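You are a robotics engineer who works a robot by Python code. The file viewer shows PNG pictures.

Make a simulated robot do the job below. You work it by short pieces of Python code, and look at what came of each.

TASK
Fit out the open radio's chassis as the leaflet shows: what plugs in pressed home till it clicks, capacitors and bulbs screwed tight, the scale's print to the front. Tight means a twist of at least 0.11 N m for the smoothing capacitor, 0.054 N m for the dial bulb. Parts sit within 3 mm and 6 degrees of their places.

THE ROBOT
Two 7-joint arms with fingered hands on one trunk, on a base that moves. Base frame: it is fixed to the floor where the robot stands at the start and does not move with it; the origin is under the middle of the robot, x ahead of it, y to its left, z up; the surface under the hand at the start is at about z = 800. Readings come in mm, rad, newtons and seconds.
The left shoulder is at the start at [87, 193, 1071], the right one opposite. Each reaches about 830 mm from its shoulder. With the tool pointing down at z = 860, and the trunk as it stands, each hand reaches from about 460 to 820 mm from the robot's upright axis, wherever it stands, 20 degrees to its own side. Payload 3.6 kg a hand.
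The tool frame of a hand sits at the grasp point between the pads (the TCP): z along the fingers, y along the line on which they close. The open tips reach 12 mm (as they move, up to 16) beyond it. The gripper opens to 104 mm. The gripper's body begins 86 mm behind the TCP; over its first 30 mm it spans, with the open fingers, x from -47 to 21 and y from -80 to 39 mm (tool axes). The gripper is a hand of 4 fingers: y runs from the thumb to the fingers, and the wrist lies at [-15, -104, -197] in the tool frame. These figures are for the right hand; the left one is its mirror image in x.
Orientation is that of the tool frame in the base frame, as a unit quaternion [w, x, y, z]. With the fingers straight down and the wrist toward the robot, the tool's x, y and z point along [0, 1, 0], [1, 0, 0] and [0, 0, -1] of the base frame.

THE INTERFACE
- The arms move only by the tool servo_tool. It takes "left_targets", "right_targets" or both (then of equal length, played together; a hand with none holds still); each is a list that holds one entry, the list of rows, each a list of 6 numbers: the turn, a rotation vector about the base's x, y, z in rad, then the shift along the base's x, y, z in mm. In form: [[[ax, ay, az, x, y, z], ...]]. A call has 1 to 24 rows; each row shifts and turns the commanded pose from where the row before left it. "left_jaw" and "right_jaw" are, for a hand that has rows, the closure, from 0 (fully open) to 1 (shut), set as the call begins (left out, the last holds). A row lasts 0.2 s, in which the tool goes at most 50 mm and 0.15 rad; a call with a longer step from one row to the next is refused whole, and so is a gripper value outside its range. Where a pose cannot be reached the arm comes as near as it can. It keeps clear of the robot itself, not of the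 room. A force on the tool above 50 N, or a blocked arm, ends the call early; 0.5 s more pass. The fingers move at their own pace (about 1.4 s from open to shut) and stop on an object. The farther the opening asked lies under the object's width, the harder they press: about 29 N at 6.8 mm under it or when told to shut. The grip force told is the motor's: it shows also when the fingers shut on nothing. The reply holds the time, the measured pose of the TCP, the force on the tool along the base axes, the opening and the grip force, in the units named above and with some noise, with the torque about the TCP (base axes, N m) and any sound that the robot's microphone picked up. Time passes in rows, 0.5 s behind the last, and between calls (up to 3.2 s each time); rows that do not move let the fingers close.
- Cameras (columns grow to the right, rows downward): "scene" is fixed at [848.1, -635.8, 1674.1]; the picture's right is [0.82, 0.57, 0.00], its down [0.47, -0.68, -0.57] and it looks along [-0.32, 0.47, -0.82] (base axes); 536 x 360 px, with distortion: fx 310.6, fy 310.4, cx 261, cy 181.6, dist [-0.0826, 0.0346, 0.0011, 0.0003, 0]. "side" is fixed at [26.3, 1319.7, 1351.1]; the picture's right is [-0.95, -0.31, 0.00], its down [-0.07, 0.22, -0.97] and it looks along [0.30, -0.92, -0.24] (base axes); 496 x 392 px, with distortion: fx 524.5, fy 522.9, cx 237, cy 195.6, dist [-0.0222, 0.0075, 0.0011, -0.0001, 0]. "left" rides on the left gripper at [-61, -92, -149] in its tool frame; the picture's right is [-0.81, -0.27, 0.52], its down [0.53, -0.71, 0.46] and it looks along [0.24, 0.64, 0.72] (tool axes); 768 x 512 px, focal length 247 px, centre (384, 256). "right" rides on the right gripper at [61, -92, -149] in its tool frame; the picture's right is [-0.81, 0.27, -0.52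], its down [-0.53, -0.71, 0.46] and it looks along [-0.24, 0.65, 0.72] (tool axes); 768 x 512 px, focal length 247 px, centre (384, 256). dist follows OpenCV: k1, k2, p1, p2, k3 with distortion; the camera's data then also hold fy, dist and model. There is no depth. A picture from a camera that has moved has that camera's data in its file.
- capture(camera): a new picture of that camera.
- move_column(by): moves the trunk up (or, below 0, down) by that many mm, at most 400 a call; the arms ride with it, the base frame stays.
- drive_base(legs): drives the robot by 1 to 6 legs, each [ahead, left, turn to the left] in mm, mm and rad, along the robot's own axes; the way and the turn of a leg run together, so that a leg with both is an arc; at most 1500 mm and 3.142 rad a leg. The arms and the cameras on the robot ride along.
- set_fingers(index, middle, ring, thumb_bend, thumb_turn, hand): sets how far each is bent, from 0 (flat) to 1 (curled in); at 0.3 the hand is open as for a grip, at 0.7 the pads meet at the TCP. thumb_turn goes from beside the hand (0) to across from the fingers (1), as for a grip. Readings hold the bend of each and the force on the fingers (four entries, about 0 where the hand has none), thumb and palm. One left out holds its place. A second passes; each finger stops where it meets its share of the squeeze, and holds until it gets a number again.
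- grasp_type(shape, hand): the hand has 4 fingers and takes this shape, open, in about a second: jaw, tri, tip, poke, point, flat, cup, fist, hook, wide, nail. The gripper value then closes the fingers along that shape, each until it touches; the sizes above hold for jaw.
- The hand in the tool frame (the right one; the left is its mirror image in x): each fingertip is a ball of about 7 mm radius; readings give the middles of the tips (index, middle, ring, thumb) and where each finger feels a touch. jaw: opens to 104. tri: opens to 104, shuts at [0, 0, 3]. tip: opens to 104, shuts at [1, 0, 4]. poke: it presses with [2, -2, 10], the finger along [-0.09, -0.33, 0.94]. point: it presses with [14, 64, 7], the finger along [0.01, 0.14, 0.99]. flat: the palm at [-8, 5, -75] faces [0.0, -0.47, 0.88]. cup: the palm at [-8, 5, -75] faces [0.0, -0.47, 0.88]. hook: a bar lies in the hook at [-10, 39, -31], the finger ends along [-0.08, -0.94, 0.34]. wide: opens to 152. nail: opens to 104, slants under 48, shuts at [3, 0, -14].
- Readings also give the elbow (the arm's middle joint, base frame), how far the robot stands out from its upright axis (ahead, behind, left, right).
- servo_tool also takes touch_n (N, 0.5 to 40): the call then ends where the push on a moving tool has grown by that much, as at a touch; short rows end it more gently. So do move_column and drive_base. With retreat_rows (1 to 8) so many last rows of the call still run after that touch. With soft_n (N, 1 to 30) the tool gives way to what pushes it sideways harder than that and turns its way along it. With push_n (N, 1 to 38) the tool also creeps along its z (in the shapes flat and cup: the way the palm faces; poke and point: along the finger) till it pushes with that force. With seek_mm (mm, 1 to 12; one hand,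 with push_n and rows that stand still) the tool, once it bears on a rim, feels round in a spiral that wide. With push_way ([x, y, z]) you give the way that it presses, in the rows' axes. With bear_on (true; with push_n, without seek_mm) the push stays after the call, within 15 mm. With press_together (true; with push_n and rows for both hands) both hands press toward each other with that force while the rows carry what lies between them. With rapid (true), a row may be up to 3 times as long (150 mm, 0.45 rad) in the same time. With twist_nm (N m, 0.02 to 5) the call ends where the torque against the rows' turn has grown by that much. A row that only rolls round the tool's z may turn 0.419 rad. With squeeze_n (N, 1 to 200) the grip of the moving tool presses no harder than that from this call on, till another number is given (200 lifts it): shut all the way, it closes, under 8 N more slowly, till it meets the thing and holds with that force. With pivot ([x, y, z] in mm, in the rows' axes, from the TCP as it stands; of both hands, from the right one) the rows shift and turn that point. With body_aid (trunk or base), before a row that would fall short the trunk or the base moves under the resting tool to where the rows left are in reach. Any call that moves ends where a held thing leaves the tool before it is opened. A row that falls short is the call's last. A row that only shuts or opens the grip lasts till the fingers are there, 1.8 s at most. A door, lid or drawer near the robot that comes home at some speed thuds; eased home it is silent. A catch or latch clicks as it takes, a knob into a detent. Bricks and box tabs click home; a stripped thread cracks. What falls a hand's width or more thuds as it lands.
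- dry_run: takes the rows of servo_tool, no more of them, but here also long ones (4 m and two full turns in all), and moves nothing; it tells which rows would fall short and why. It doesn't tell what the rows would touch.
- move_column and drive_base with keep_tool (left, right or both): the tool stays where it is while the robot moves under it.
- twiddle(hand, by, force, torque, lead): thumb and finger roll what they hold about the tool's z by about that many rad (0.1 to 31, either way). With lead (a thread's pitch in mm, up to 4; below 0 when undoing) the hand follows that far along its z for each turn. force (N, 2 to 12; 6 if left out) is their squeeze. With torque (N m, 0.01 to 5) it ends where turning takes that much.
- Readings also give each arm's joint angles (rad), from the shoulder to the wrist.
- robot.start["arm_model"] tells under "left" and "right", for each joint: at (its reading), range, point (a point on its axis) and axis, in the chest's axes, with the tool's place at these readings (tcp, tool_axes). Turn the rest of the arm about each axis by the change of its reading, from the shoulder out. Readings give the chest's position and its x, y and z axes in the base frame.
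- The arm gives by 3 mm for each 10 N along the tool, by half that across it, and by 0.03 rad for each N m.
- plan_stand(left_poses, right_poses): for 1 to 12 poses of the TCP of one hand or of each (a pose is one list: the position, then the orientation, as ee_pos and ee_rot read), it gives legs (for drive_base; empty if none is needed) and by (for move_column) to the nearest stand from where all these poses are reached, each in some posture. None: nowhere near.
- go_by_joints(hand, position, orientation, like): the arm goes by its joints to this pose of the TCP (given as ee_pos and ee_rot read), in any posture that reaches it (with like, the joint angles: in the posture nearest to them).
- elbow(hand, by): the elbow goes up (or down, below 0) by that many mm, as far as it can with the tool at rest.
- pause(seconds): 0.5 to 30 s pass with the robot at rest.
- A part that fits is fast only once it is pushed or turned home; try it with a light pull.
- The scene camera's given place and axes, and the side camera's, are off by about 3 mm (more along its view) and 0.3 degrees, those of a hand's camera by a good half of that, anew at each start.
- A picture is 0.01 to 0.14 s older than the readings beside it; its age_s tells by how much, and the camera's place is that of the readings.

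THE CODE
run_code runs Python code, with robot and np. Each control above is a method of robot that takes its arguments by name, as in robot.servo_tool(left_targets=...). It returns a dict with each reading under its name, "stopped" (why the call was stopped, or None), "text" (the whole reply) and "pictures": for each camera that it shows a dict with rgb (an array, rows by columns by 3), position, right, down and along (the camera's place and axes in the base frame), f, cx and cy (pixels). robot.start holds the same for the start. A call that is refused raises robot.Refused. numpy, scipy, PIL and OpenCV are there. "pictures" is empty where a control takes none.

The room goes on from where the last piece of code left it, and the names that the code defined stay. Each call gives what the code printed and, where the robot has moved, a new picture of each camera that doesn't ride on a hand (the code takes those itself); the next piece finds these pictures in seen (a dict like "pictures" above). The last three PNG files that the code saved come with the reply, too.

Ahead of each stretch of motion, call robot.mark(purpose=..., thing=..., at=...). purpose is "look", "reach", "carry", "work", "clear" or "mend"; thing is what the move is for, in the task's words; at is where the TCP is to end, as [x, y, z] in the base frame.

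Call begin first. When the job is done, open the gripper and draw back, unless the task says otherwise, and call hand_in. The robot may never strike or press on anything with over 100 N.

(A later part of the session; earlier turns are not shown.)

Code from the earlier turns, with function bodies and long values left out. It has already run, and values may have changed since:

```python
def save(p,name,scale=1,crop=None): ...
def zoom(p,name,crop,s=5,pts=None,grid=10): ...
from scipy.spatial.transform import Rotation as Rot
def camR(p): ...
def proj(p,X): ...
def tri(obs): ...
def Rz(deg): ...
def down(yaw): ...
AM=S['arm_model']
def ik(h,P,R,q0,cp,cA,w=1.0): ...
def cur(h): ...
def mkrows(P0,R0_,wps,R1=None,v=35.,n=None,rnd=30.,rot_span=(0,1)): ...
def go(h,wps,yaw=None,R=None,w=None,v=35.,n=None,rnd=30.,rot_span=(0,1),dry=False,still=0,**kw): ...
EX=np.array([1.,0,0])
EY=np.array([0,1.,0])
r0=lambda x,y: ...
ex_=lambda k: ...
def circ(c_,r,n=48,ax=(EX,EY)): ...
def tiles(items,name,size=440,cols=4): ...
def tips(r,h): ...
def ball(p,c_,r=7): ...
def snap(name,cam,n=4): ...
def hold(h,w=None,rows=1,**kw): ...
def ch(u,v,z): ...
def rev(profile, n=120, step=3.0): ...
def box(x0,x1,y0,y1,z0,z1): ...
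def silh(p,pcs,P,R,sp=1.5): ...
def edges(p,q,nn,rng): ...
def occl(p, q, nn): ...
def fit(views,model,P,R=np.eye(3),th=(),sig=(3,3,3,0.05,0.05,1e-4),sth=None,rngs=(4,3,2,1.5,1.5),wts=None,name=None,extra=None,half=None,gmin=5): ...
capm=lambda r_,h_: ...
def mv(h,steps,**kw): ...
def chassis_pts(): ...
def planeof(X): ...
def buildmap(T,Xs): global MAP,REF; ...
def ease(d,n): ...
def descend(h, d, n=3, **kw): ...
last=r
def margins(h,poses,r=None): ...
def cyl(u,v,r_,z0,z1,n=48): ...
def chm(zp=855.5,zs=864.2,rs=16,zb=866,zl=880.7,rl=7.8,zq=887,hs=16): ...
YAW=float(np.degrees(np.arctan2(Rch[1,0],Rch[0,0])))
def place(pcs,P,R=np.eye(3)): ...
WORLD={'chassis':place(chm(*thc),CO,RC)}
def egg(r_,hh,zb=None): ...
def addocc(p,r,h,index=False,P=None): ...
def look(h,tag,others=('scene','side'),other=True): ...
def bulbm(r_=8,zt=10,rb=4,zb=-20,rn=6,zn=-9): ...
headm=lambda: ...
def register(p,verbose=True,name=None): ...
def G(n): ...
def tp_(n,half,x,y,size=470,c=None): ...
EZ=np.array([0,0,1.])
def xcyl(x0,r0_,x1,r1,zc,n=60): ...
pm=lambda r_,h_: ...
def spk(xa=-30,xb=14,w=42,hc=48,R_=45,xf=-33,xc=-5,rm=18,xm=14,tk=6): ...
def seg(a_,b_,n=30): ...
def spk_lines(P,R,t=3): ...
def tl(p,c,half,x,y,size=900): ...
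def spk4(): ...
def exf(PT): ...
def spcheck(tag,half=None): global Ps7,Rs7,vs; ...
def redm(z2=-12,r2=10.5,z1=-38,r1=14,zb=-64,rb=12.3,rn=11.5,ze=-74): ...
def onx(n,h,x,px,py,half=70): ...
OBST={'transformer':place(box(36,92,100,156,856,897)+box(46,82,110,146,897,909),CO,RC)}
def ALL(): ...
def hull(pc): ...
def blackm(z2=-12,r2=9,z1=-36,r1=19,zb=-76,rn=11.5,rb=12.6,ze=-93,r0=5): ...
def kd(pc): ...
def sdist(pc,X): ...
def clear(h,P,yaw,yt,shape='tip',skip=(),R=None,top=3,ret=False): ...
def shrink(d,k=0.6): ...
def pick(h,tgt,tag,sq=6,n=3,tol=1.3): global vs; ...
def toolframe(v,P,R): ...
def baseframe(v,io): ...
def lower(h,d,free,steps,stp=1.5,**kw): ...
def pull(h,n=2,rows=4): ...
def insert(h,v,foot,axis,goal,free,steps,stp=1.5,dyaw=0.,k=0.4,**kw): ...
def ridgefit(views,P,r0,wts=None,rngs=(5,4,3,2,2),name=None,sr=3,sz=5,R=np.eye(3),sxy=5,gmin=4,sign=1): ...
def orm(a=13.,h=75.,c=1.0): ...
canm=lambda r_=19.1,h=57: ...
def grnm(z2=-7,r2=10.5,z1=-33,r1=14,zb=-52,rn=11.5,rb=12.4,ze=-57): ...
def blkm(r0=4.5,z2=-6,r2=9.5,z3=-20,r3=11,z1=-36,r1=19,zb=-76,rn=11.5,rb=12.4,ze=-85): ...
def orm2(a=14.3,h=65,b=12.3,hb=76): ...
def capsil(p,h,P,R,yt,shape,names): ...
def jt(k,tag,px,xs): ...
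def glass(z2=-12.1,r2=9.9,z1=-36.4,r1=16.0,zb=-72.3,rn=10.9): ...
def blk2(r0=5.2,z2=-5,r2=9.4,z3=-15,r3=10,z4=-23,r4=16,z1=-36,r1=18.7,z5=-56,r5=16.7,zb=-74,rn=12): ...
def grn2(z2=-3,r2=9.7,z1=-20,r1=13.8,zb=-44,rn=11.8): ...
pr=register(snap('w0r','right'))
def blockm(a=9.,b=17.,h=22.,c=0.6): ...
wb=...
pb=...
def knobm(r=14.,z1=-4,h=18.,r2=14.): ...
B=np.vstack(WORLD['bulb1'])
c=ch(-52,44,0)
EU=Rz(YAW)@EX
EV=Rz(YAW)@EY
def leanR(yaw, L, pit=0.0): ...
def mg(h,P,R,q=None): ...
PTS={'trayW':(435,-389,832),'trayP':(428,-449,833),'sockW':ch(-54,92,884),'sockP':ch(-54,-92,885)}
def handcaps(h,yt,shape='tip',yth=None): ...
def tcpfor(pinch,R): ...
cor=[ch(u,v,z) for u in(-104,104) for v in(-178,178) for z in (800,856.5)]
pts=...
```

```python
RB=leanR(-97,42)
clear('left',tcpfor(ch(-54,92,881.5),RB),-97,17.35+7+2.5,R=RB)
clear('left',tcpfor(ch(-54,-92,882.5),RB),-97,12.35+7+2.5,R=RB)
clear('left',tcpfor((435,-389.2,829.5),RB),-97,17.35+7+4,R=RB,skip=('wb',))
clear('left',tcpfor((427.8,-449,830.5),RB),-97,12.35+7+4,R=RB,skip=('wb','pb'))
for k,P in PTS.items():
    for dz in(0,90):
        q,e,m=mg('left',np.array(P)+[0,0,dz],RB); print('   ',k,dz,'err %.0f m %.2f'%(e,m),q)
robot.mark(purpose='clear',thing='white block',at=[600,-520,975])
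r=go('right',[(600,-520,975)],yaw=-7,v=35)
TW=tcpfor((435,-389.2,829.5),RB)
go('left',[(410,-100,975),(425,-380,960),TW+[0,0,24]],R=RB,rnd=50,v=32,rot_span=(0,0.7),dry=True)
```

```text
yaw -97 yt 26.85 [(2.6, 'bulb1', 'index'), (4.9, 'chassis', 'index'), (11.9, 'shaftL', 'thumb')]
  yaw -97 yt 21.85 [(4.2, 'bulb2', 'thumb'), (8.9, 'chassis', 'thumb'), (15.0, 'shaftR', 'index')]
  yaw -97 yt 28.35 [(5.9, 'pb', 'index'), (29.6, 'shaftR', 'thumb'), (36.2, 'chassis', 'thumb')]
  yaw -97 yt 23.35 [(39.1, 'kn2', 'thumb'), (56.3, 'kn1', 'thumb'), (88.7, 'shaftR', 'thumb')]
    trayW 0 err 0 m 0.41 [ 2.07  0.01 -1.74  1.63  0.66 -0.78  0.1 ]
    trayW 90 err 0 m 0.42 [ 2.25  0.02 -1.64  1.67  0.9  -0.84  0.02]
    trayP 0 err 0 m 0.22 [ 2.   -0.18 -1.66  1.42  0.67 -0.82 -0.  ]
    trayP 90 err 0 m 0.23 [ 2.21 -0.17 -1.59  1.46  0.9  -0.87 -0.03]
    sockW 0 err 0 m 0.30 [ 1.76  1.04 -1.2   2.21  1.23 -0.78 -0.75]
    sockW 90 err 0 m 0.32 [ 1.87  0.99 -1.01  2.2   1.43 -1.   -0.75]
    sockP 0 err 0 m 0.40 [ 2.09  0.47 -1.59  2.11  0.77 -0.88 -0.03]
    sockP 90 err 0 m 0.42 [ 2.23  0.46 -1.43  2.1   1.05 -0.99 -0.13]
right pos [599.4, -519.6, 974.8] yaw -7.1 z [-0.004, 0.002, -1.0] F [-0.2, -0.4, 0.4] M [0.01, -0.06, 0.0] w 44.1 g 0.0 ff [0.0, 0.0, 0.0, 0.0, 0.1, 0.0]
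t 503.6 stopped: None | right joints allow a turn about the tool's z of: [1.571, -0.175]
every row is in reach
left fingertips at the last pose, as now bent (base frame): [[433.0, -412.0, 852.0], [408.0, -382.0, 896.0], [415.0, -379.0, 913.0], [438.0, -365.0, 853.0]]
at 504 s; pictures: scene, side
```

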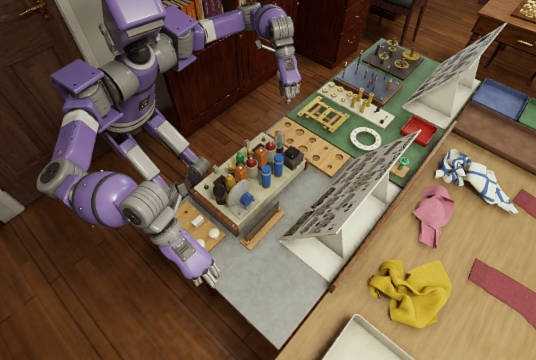

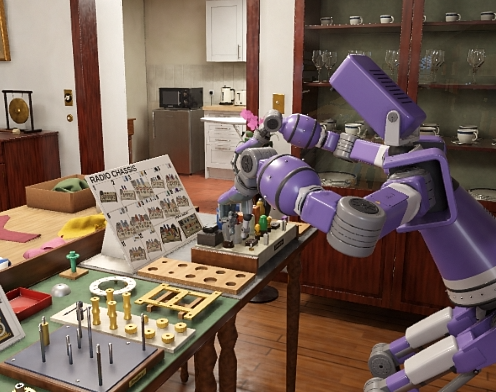

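```python
def pathclear(h,wps,R,yt,shape='tip',skip=(),load=None,**kw):
    P,R0_=cur(h); rows=mkrows(P,R0_,wps,R,kw.get('v',35.),None,kw.get('rnd',30.),kw.get('rot_span',(0,1)))
    pts,rad,nm=handcaps(h,yt,shape); s=1 if h=='right' else -1
    pts=np.vstack([pts,[[s*61,-92,-149],[-s*15,-104,-197]]]); rad=np.r_[rad,28,50]; nm=nm+['cam','wrist']
    if load is not None: pts=np.vstack([pts,load]); rad=np.r_[rad,np.zeros(len(load))]; nm=nm+['load']*len(load)
    out=[]; Rr=R0_.copy()
    for i,row in enumerate(rows):
        for f in(0.5,0.5):
            P=P+np.array(row[3:])*f; Rr=Rot.from_rotvec(np.array(row[:3])*f).as_matrix()@Rr; X=P+pts@Rr.T; best=(999,'','')
            for k,pcs in ALL().items():
                if k in skip: continue
                pcs=[pc for pc in pcs if np.linalg.norm(pc.mean(0)-P)<300]
                if not pcs: continue
                dm=np.min([sdist(pc,X)-rad for pc in pcs],0)
                if dm.min()<best[0]: best=(round(float(dm.min())),k,nm[dm.argmin()])
        out.append(best)
    print(out)
W1=[(410,-100,975),(425,-380,960),TW+[-1,-1,24]]
pathclear('left',W1,RB,28.5,rnd=50,v=32,rot_span=(0,0.7))
```

```text
[(102, 'clrP', 'index'), (88, 'clrP', 'index'), (74, 'clrP', 'index'), (61, 'clrP', 'index'), (52, 'clrP', 'index'), (49, 'clrP', 'index'), (57, 'clrP', 'index'), (56, 'orL', 'index'), (54, 'orL', 'index'), (48, 'grnP', 'index'), (46, 'grnP', 'index'), (42, 'grnP', 'thumb'), (41, 'grnP', 'thumb'), (40, 'yelP', 'index'), (30, 'blkP', 'index'), (32, 'blkP', 'index'), (22, 'blkP', 'thumb'), (21, 'blkP', 'thumb'), (31, 'blkP', 'thumb'), (32, 'blkP', 'thumb'), (32, 'blkP', 'thumb'), (28, 'body', 'thumb'), (17, 'body', 'thumb'), (9, 'body', 'thumb')]
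at 504 s; pictures: none, as the robot has not moved
```

```python
def clear(h,P,yaw,yt,shape='tip',skip=(),R=None,top=3,ret=False,yth=None):
    pts,rad,nm=handcaps(h,yt,shape,yth); R=down(yaw) if R is None else R; X=np.array(P)+pts@R.T; o=[]
    for k,pcs in ALL().items():
        if k in skip: continue
        pcs=[pc for pc in pcs if np.linalg.norm(pc-P,axis=1).min()<220]
        if not pcs: continue
        dm=np.min([sdist(pc,X)-rad for pc in pcs],0); o.append((round(float(dm.min()),1),k,nm[dm.argmin()]))
    o.sort()
    if ret: return o[0][0]
    print('  yaw',yaw,'yt',yt,o[:top])
it=[]
for p in [G('k3ch'),G('k3eh'),G('y1ch'),G('w0r'),G('b2ah'),G('b1ah')]:
    c=ch(-70,-175,850); pts=np.vstack([seg(ch(-104,v,z),ch(104,v,z),60) for v,z in((-178,856.5),(-166,856.5))]+[seg(ch(-104,-178,800),ch(-104,-178,856.5),15)])
    it.append((p,c,60*p['f']/((c-p['position'])@camR(p)[2]),pts))
tiles(it,'a.png',600,3)
```

```text
at 504 s; pictures: a.png
```

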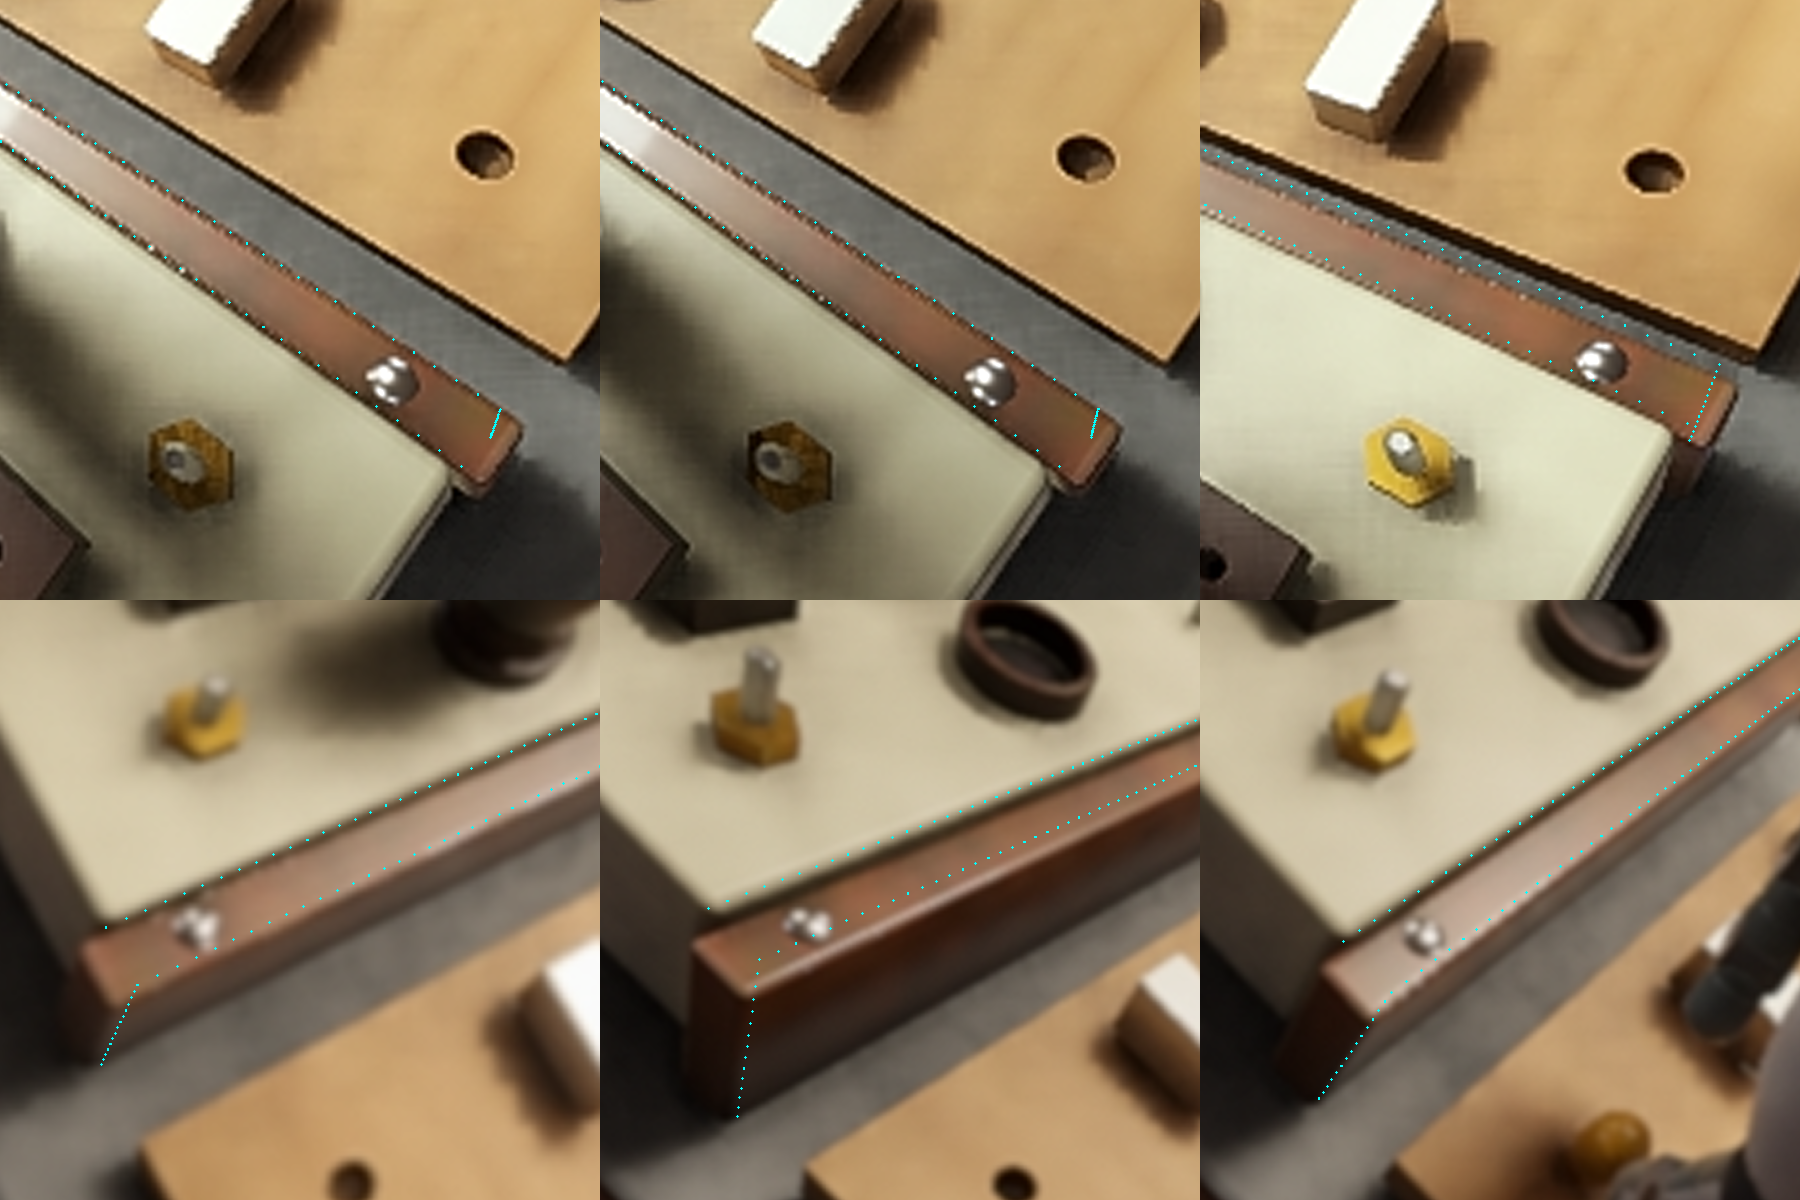

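```python
o_=[]
for p,k,px in((G('k3ch'),0,(523,428)),(G('y1ch'),2,(1738-1200,385)),(G('b2ah'),4,(752-600,992-600)),(G('b1ah'),5,(1368-1200,1018-600))):
    _,c,half,_=it[k]; o_.append((p,tl(p,c,half,px[0],px[1],600)))
X,e=tri(o_); print((X-ch(0,0,0))@Rz(YAW),e)
OBST['body']=place(box(-104,104,-166,166,800,856.5)+box(-109,109,-179,179,800,850.5),ch(0,0,0),Rz(YAW))
for L in(30,36,42):
    R=leanR(-97,L)
    clear('left',tcpfor((435,-389.2,829.5),R),-97,17.35+7+3.5,R=R,skip=('wb',))
    clear('left',tcpfor(ch(-54,92,881.5),R),-97,17.35+7+2.5,R=R)
```

```text
[-106.94 -178.56  849.76] [-0.75 -1.03 -0.18 -0.71 -2.22 -0.01  0.65  0.56]
  yaw -97 yt 27.85 [(2.0, 'body', 'thumb'), (6.3, 'pb', 'index'), (33.8, 'chassis', 'thumb')]
  yaw -97 yt 26.85 [(1.1, 'bulb1', 'index'), (4.9, 'chassis', 'index'), (13.5, 'shaftL', 'thumb')]
  yaw -97 yt 27.85 [(1.6, 'body', 'thumb'), (6.2, 'pb', 'index'), (32.0, 'shaftR', 'thumb')]
  yaw -97 yt 26.85 [(1.9, 'bulb1', 'index'), (4.9, 'chassis', 'index'), (12.8, 'shaftL', 'thumb')]
  yaw -97 yt 27.85 [(1.0, 'body', 'thumb'), (6.2, 'pb', 'index'), (29.7, 'shaftR', 'thumb')]
  yaw -97 yt 26.85 [(2.6, 'bulb1', 'index'), (4.9, 'chassis', 'index'), (11.9, 'shaftL', 'thumb')]
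at 504 s; pictures: none, as the robot has not moved
```

```python
def capsil(p,h,P,R,yt,shape,names,yth=None):
    pts,rad,nm=handcaps(h,yt,shape,yth); X=P+pts@R.T; out=[]
    sel=[i for i,n in enumerate(nm) if n in names]
    for i in sel:
        d0=X[i]-p['position']; d0/=np.linalg.norm(d0); a_=np.cross(d0,EZ); a_/=np.linalg.norm(a_); b_=np.cross(d0,a_)
        B=circ(X[i],rad[i],40,(a_,b_)); keep=np.ones(len(B),bool)
        for j in sel:
            if j!=i and nm[j]==nm[i]:
                d=B-p['position']; d/=np.linalg.norm(d,axis=1)[:,None]; c=X[j]-p['position']
                keep&=np.linalg.norm(c-(d@c)[:,None]*d,axis=1)>rad[j]-0.25
        out.append(B[keep])
    return np.vstack(out)
it=[]
for tag,h,sh in(('o1c','left','tri'),('y1d','left','tip'),('k3c','left','tip'),('b2d','right','tip'),('c2d','right','tip'),('k1d','right','tri')):
    ph=G(tag+'h'); po=G(tag+'o'); c=ph['tcp']+ph['Rt']@np.array([0,0,-25.]); ft=ph['read'][h+'_fingertips']
    d=ph['Rt'].T@(c-po['position']); print(tag,d/np.linalg.norm(d),ft[0],ft[3])
    it.append((po,c,62*po['f']/((c-po['position'])@camR(po)[2]),capsil(po,h,ph['tcp'],ph['Rt'],ft[0][1],sh,('index','thumb'),-ft[3][1])))
tiles(it,'a.png',660,3)
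```

```text
o1c [0.66 0.57 0.49] [-7.2, 18.5, 4.0] [-0.1, -20.8, 3.8]
y1d [0.77 0.24 0.59] [-0.4, 17.3, 3.0] [-1.1, -16.6, 3.4]
k3c [0.7  0.46 0.55] [-0.1, 15.9, 4.7] [0.3, -17.8, 3.2]
b2d [-0.86  0.21  0.47] [0.2, 12.0, 4.6] [0.3, -13.1, 3.0]
c2d [0.7  0.2  0.69] [6.2, 58.1, 3.3] [0.9, -59.1, 2.2]
k1d [-0.81 -0.07  0.59] [8.8, 21.5, 3.7] [0.9, -24.9, 3.4]
at 504 s; pictures: a.png
```

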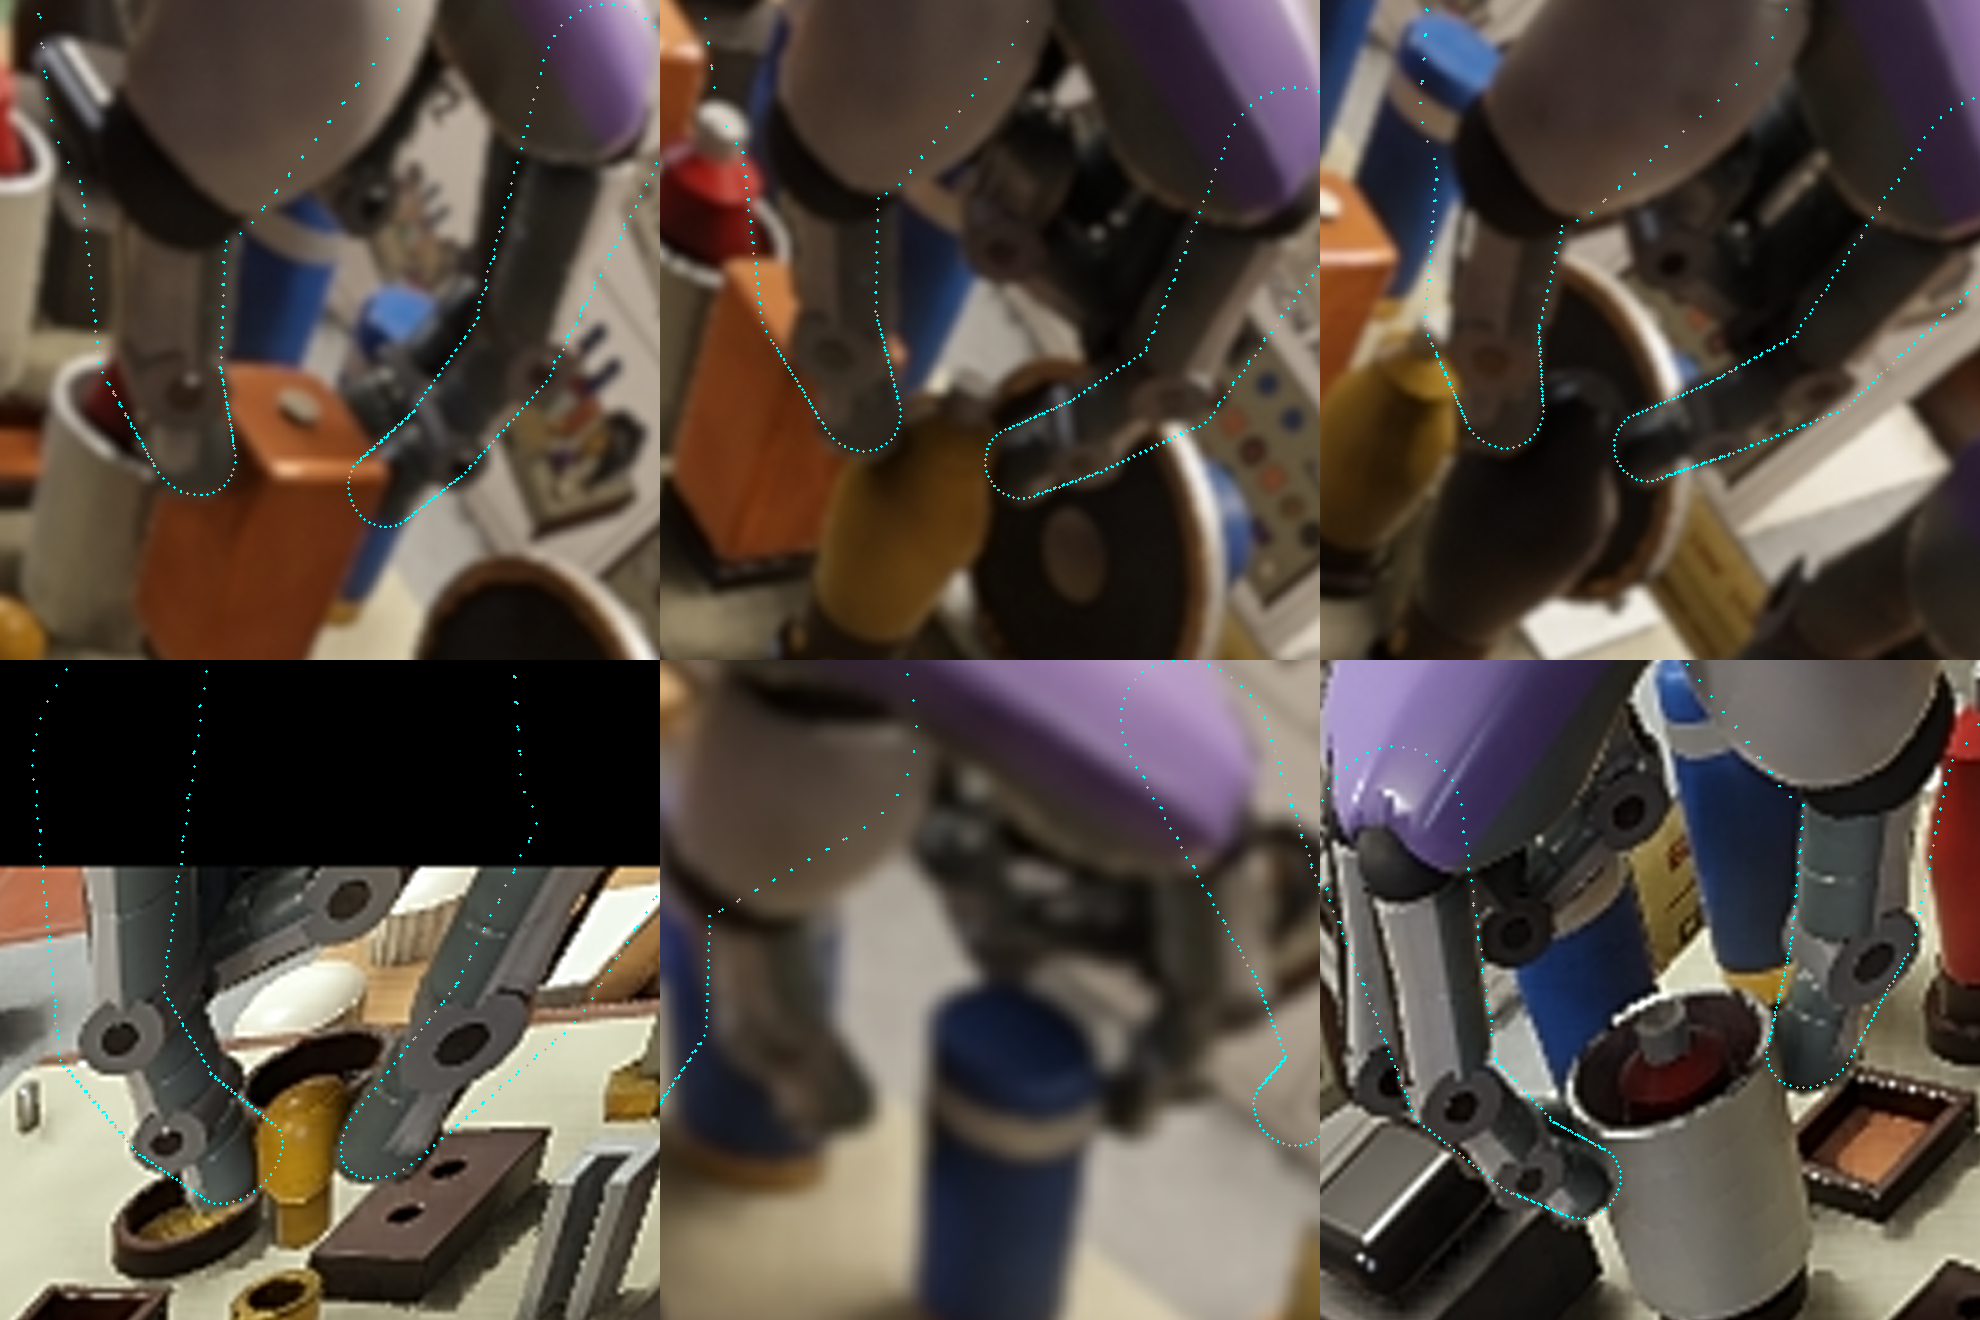

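```python
RB=leanR(-97,40); TW=tcpfor((435,-389.2,829.5),RB)
robot.mark(purpose='reach',thing='white block',at=[float(x) for x in TW])
W1=[(408,-100,975),(420,-385,962),TW+[-1,-1.5,24]]
r=go('left',W1,R=RB,w=42,rnd=50,v=32,rot_span=(0,0.7),squeeze_n=8)
vs=look('left','w1a',others=('scene',),other=False)
WB=blockm(8.4,17.35,22.7)
w2=fit([vs[0],G('y1ch'),G('k3ch'),G('k3eh')],lambda a,b,h:blockm(a,b,h),wb[0],wb[1],th=wb[2],sth=(0.5,0.5,1),sig=(2,2,2,0.003,0.003,0.03),name='a.png')
print(vs[0]['Rt'].T@(w2[0]-[0,0,6.6]-vs[0]['tcp']),r['left_fingertips']); save(vs[0],'b.png',2)
```

```text
left pos [433.0, -388.7, 854.5] yaw -96.8 z [0.643, -0.074, -0.763] F [0.0, -0.2, 0.2] M [0.02, 0.0, 0.0] w 39.2 g 0.0 ff [0.0, 0.1, 0.1, 0.1, 0.0, 0.0]
t 508.8 stopped: None | left joints allow a turn about the tool's z of: [1.222, -1.92]
reg left TCP true [ 434.15 -388.63  854.41] d [ 1.15  0.07 -0.09] toolz [0.642, -0.075, -0.763] yaw -96.7
P [ 434.7  -389.01  836.5 ] axis [0.001, -0.001, 1.0] yaw -6.7 th [ 8.56 17.39 21.28] sd [0.13 0.14 0.18] [0.17 0.17 0.51] [0.1  0.1  0.31]
[-15.38   0.32  19.09] [[-0.1, 28.6, 3.7], [9.2, -2.9, -47.5], [25.1, -7.9, -56.0], [0.0, -28.8, 2.7]]
at 509 s; pictures: scene, side, a.png, b.png
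```

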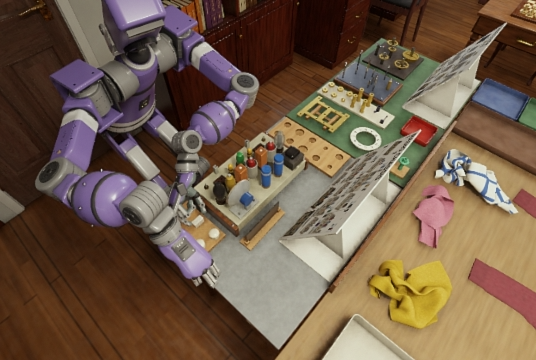

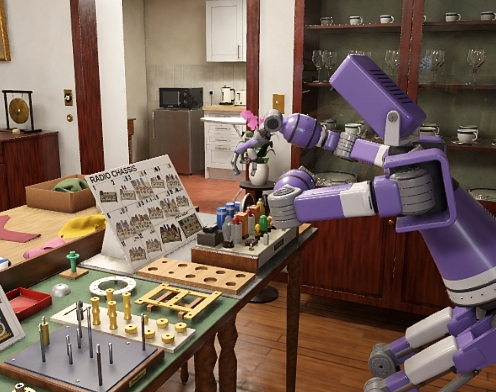

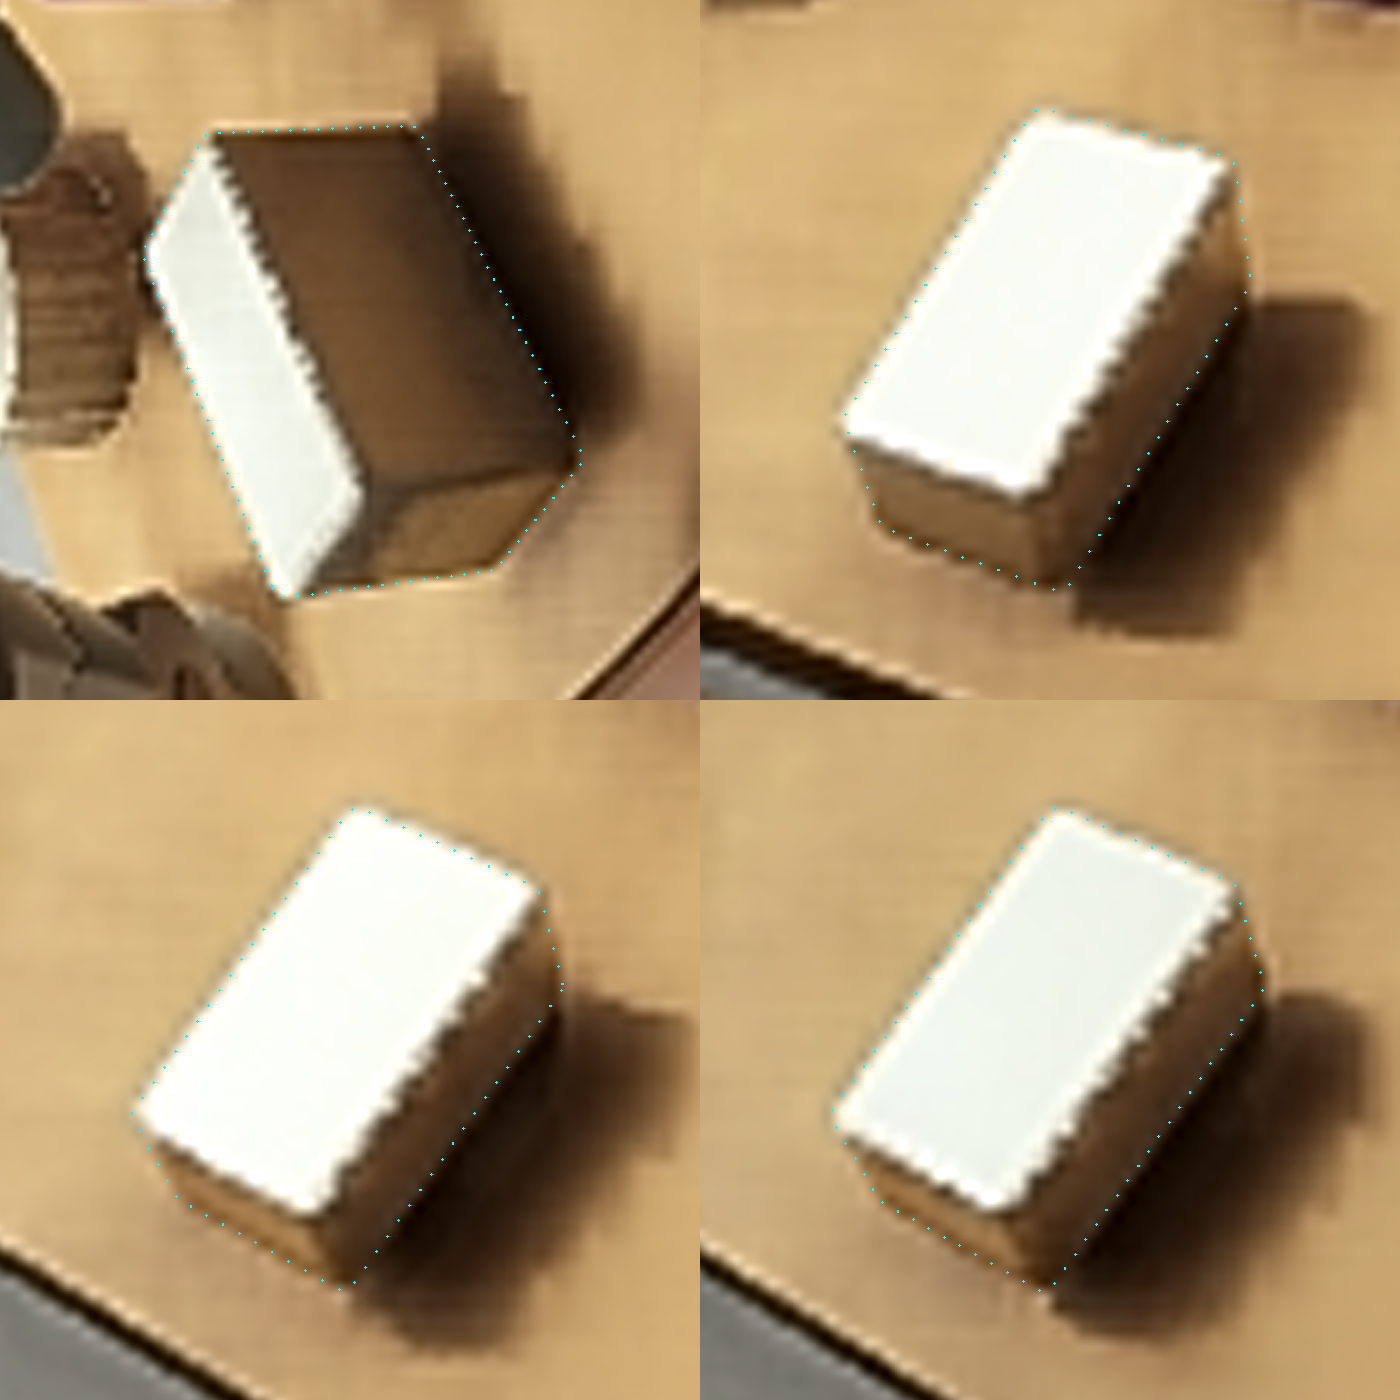

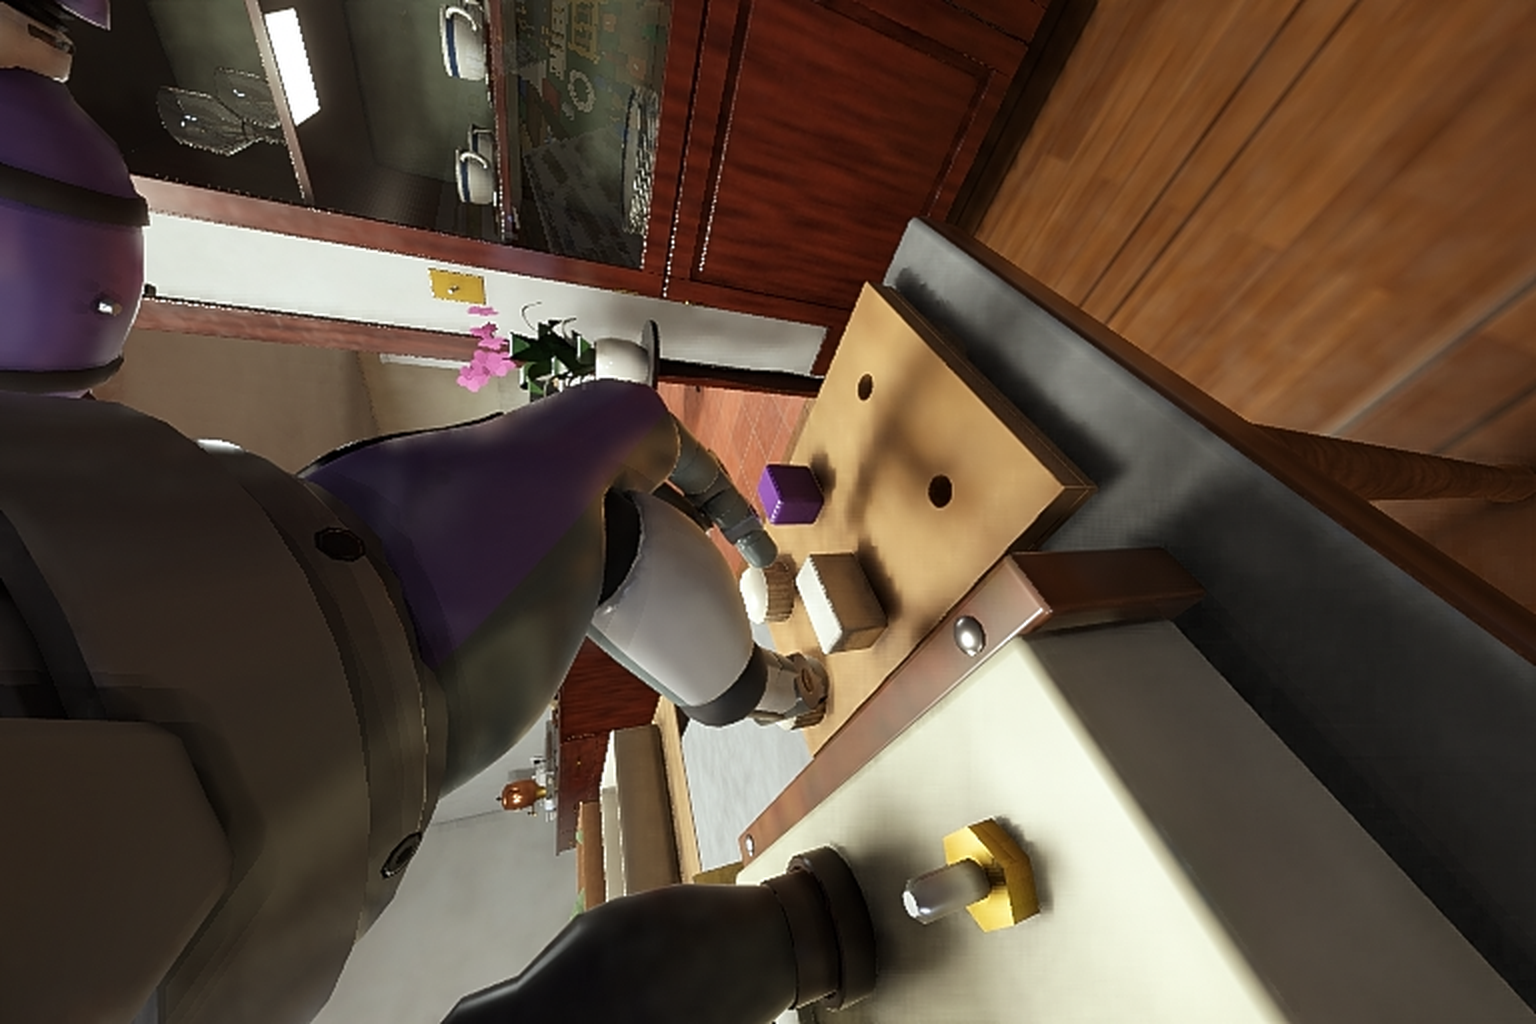

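```python
tgt=w2[0]-[0,0,6.7]-vs[0]['Rt']@np.array([0,0,3.3])+[0,-0.4,0]
r=descend('left',shrink(tgt-vs[0]['tcp']),n=4,touch_n=4)
vs=look('left','w1b1',others=(),other=False)
WB=blockm(*w2[2])
o=fit([vs[0]],WB,w2[0],w2[1],sig=(1.5,1.5,0.3,0.003,0.003,0.02))
pin=vs[0]['Rt'].T@(o[0]-[0,0,6.7]-vs[0]['tcp']); print('pinch point in tool',pin)
assert r['stopped'] is None and np.abs(pin-[0,0,3.3]).max()<2.3
r=hold('left',w=0,squeeze_n=8); print(r['left_fingertips'])
vs=look('left','w1b2',others=(),other=False)
o=fit([vs[0]],WB,o[0],o[1],sig=(1.5,1.5,0.3,0.02,0.02,0.03),name='a.png')
io=toolframe(vs[0],o[0],o[1]); print(io[0], vs[0]['Rt'].T@(o[0]-[0,0,6.7]-vs[0]['tcp']))
```

```text
left pos [430.8, -389.2, 831.8] yaw -96.8 z [0.643, -0.074, -0.763] F [-0.6, -0.9, -0.2] M [-0.02, -0.02, 0.02] w 39.2 g 0.1 ff [0.0, 0.1, 0.0, 0.0, 0.1, 0.0]
t 510.2 stopped: None | left joints allow a turn about the tool's z of: [1.222, -1.92]
reg left TCP true [ 431.28 -389.63  832.31] d [ 0.48 -0.43  0.51] toolz [0.642, -0.074, -0.763] yaw -96.6
P [ 433.38 -388.78  836.27] axis [0.001, -0.001, 1.0] yaw -6.6 th [] sd [0.43 0.38 0.23] [0.17 0.17 0.92] []
pinch point in tool [-0.25 -1.08  3.37]
left pos [431.0, -388.9, 832.2] yaw -96.8 z [0.643, -0.074, -0.763] F [0.0, 0.4, -0.8] M [0.04, 0.03, 0.0] w 31.0 g 7.5 ff [5.9, 0.0, 0.0, 0.0, 6.7, 0.1]
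t 511.1 stopped: None | left joints allow a turn about the tool's z of: [1.222, -1.92]
[[-0.5, 23.0, 4.5], [9.2, -2.7, -49.1], [25.2, -7.0, -57.5], [0.3, -23.0, 3.2]]
reg left TCP true [ 431.38 -389.37  832.82] d [ 0.38 -0.47  0.62] toolz [0.642, -0.074, -0.763] yaw -96.6
P [ 433.72 -389.83  836.3 ] axis [0.002, -0.006, 1.0] yaw -7.2 th [] sd [0.48 0.45 0.25] [0.78 0.98 1.37] []
[ 4.06  0.19 -1.12] [-0.27  0.19  3.99]
at 511 s; pictures: scene, side, a.png
```

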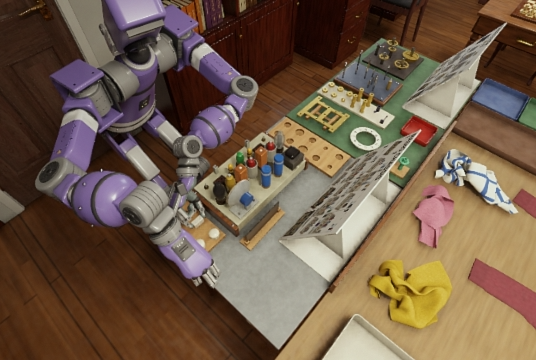

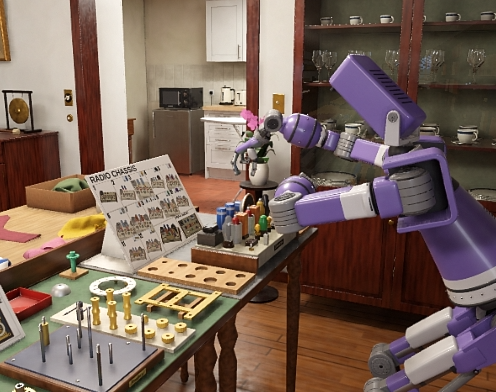

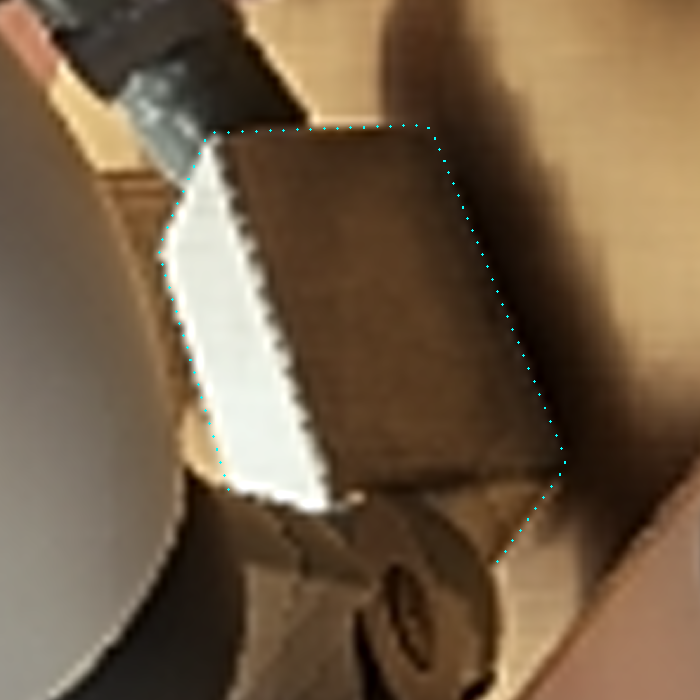

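```python
del OBST['wb']
def tcp_for(v,io,Ptop,R=None):
    R=v['Rt'] if R is None else R
    return np.array(Ptop,float)-R@io[0]
TS=tcp_for(vs[0],io,ch(-54,92,865.6+21.3)); print(TS)
P,_=cur('left'); T=TS+[-0.8,-0.5,18]
W2=[P+[0,0,45],(408,-372,950),(412,-90,962),T+[0,0,32],T]
load=(np.vstack(WB+box(-3,3,-14,14,-30,-21))@io[1].T+io[0])
pathclear('left',W2,RB,24,load=load,rnd=35,v=28)
robot.mark(purpose='carry',thing='white block',at=[float(x) for x in TS])
r=go('left',W2,R=RB,rnd=35,v=28)
vs=look('left','w1c',other=False)
P,R=baseframe(vs[0],io); print(P,R[:,2],ch(-54,92,886.9))
o=fit(vs[:1],WB,P,R,sig=(0.7,0.7,0.7,0.02,0.02,0.02),name='a.png')
c=ch(-54,92,878)
pts=np.vstack([circ(ch(-54,v,865.6),3) for v in(81,103)]+[seg(ch(u0,v0,865.6),ch(u1,v1,865.6)) for u0,v0,u1,v1 in((-66,71,-66,113),(-42,71,-42,113),(-66,71,-42,71),(-66,113,-42,113))])
tiles([(vs[0],c,50,None),(vs[0],c,50,pts)],'b.png',900,2)
```

```text
[434.93 -66.68 883.42]
[(7, 'body', 'thumb'), (16, 'body', 'thumb'), (26, 'body', 'thumb'), (36, 'blkP', 'thumb'), (38, 'blkP', 'thumb'), (39, 'blkP', 'thumb'), (36, 'blkP', 'thumb'), (26, 'blkP', 'load'), (26, 'blkP', 'load'), (29, 'blkP', 'load'), (37, 'blkP', 'load'), (27, 'bulb2', 'load'), (26, 'grnP', 'load'), (14, 'grnP', 'load'), (17, 'grnP', 'load'), (19, 'grnP', 'load'), (33, 'bulb1', 'load'), (28, 'bulb1', 'load'), (25, 'bulb1', 'load'), (22, 'bulb1', 'index'), (13, 'bulb1', 'index'), (7, 'bulb1', 'index')]
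left pos [434.5, -68.5, 902.2] yaw -96.8 z [0.638, -0.079, -0.766] F [0.0, -0.4, -0.1] M [-0.01, -0.01, 0.01] w 32.2 g 7.9 ff [7.6, 0.1, 0.0, 0.0, 7.6, 0.0]
t 516.1 stopped: None | left joints allow a turn about the tool's z of: [4.014, -3.142]
reg left TCP true [435.36 -67.97 903.22] d [0.86 0.53 1.02] toolz [0.637, -0.078, -0.767] yaw -96.9
[437.72 -68.44 906.68] [ 0.01 -0.    1.  ] [437.27 -67.15 886.9 ]
P [437.31 -68.56 906.59] axis [0.012, -0.01, 1.0] yaw -8.0 th [] sd [0.43 0.39 0.3 ] [0.7  0.97 0.94] []
at 516 s; pictures: scene, side, a.png, b.png
```

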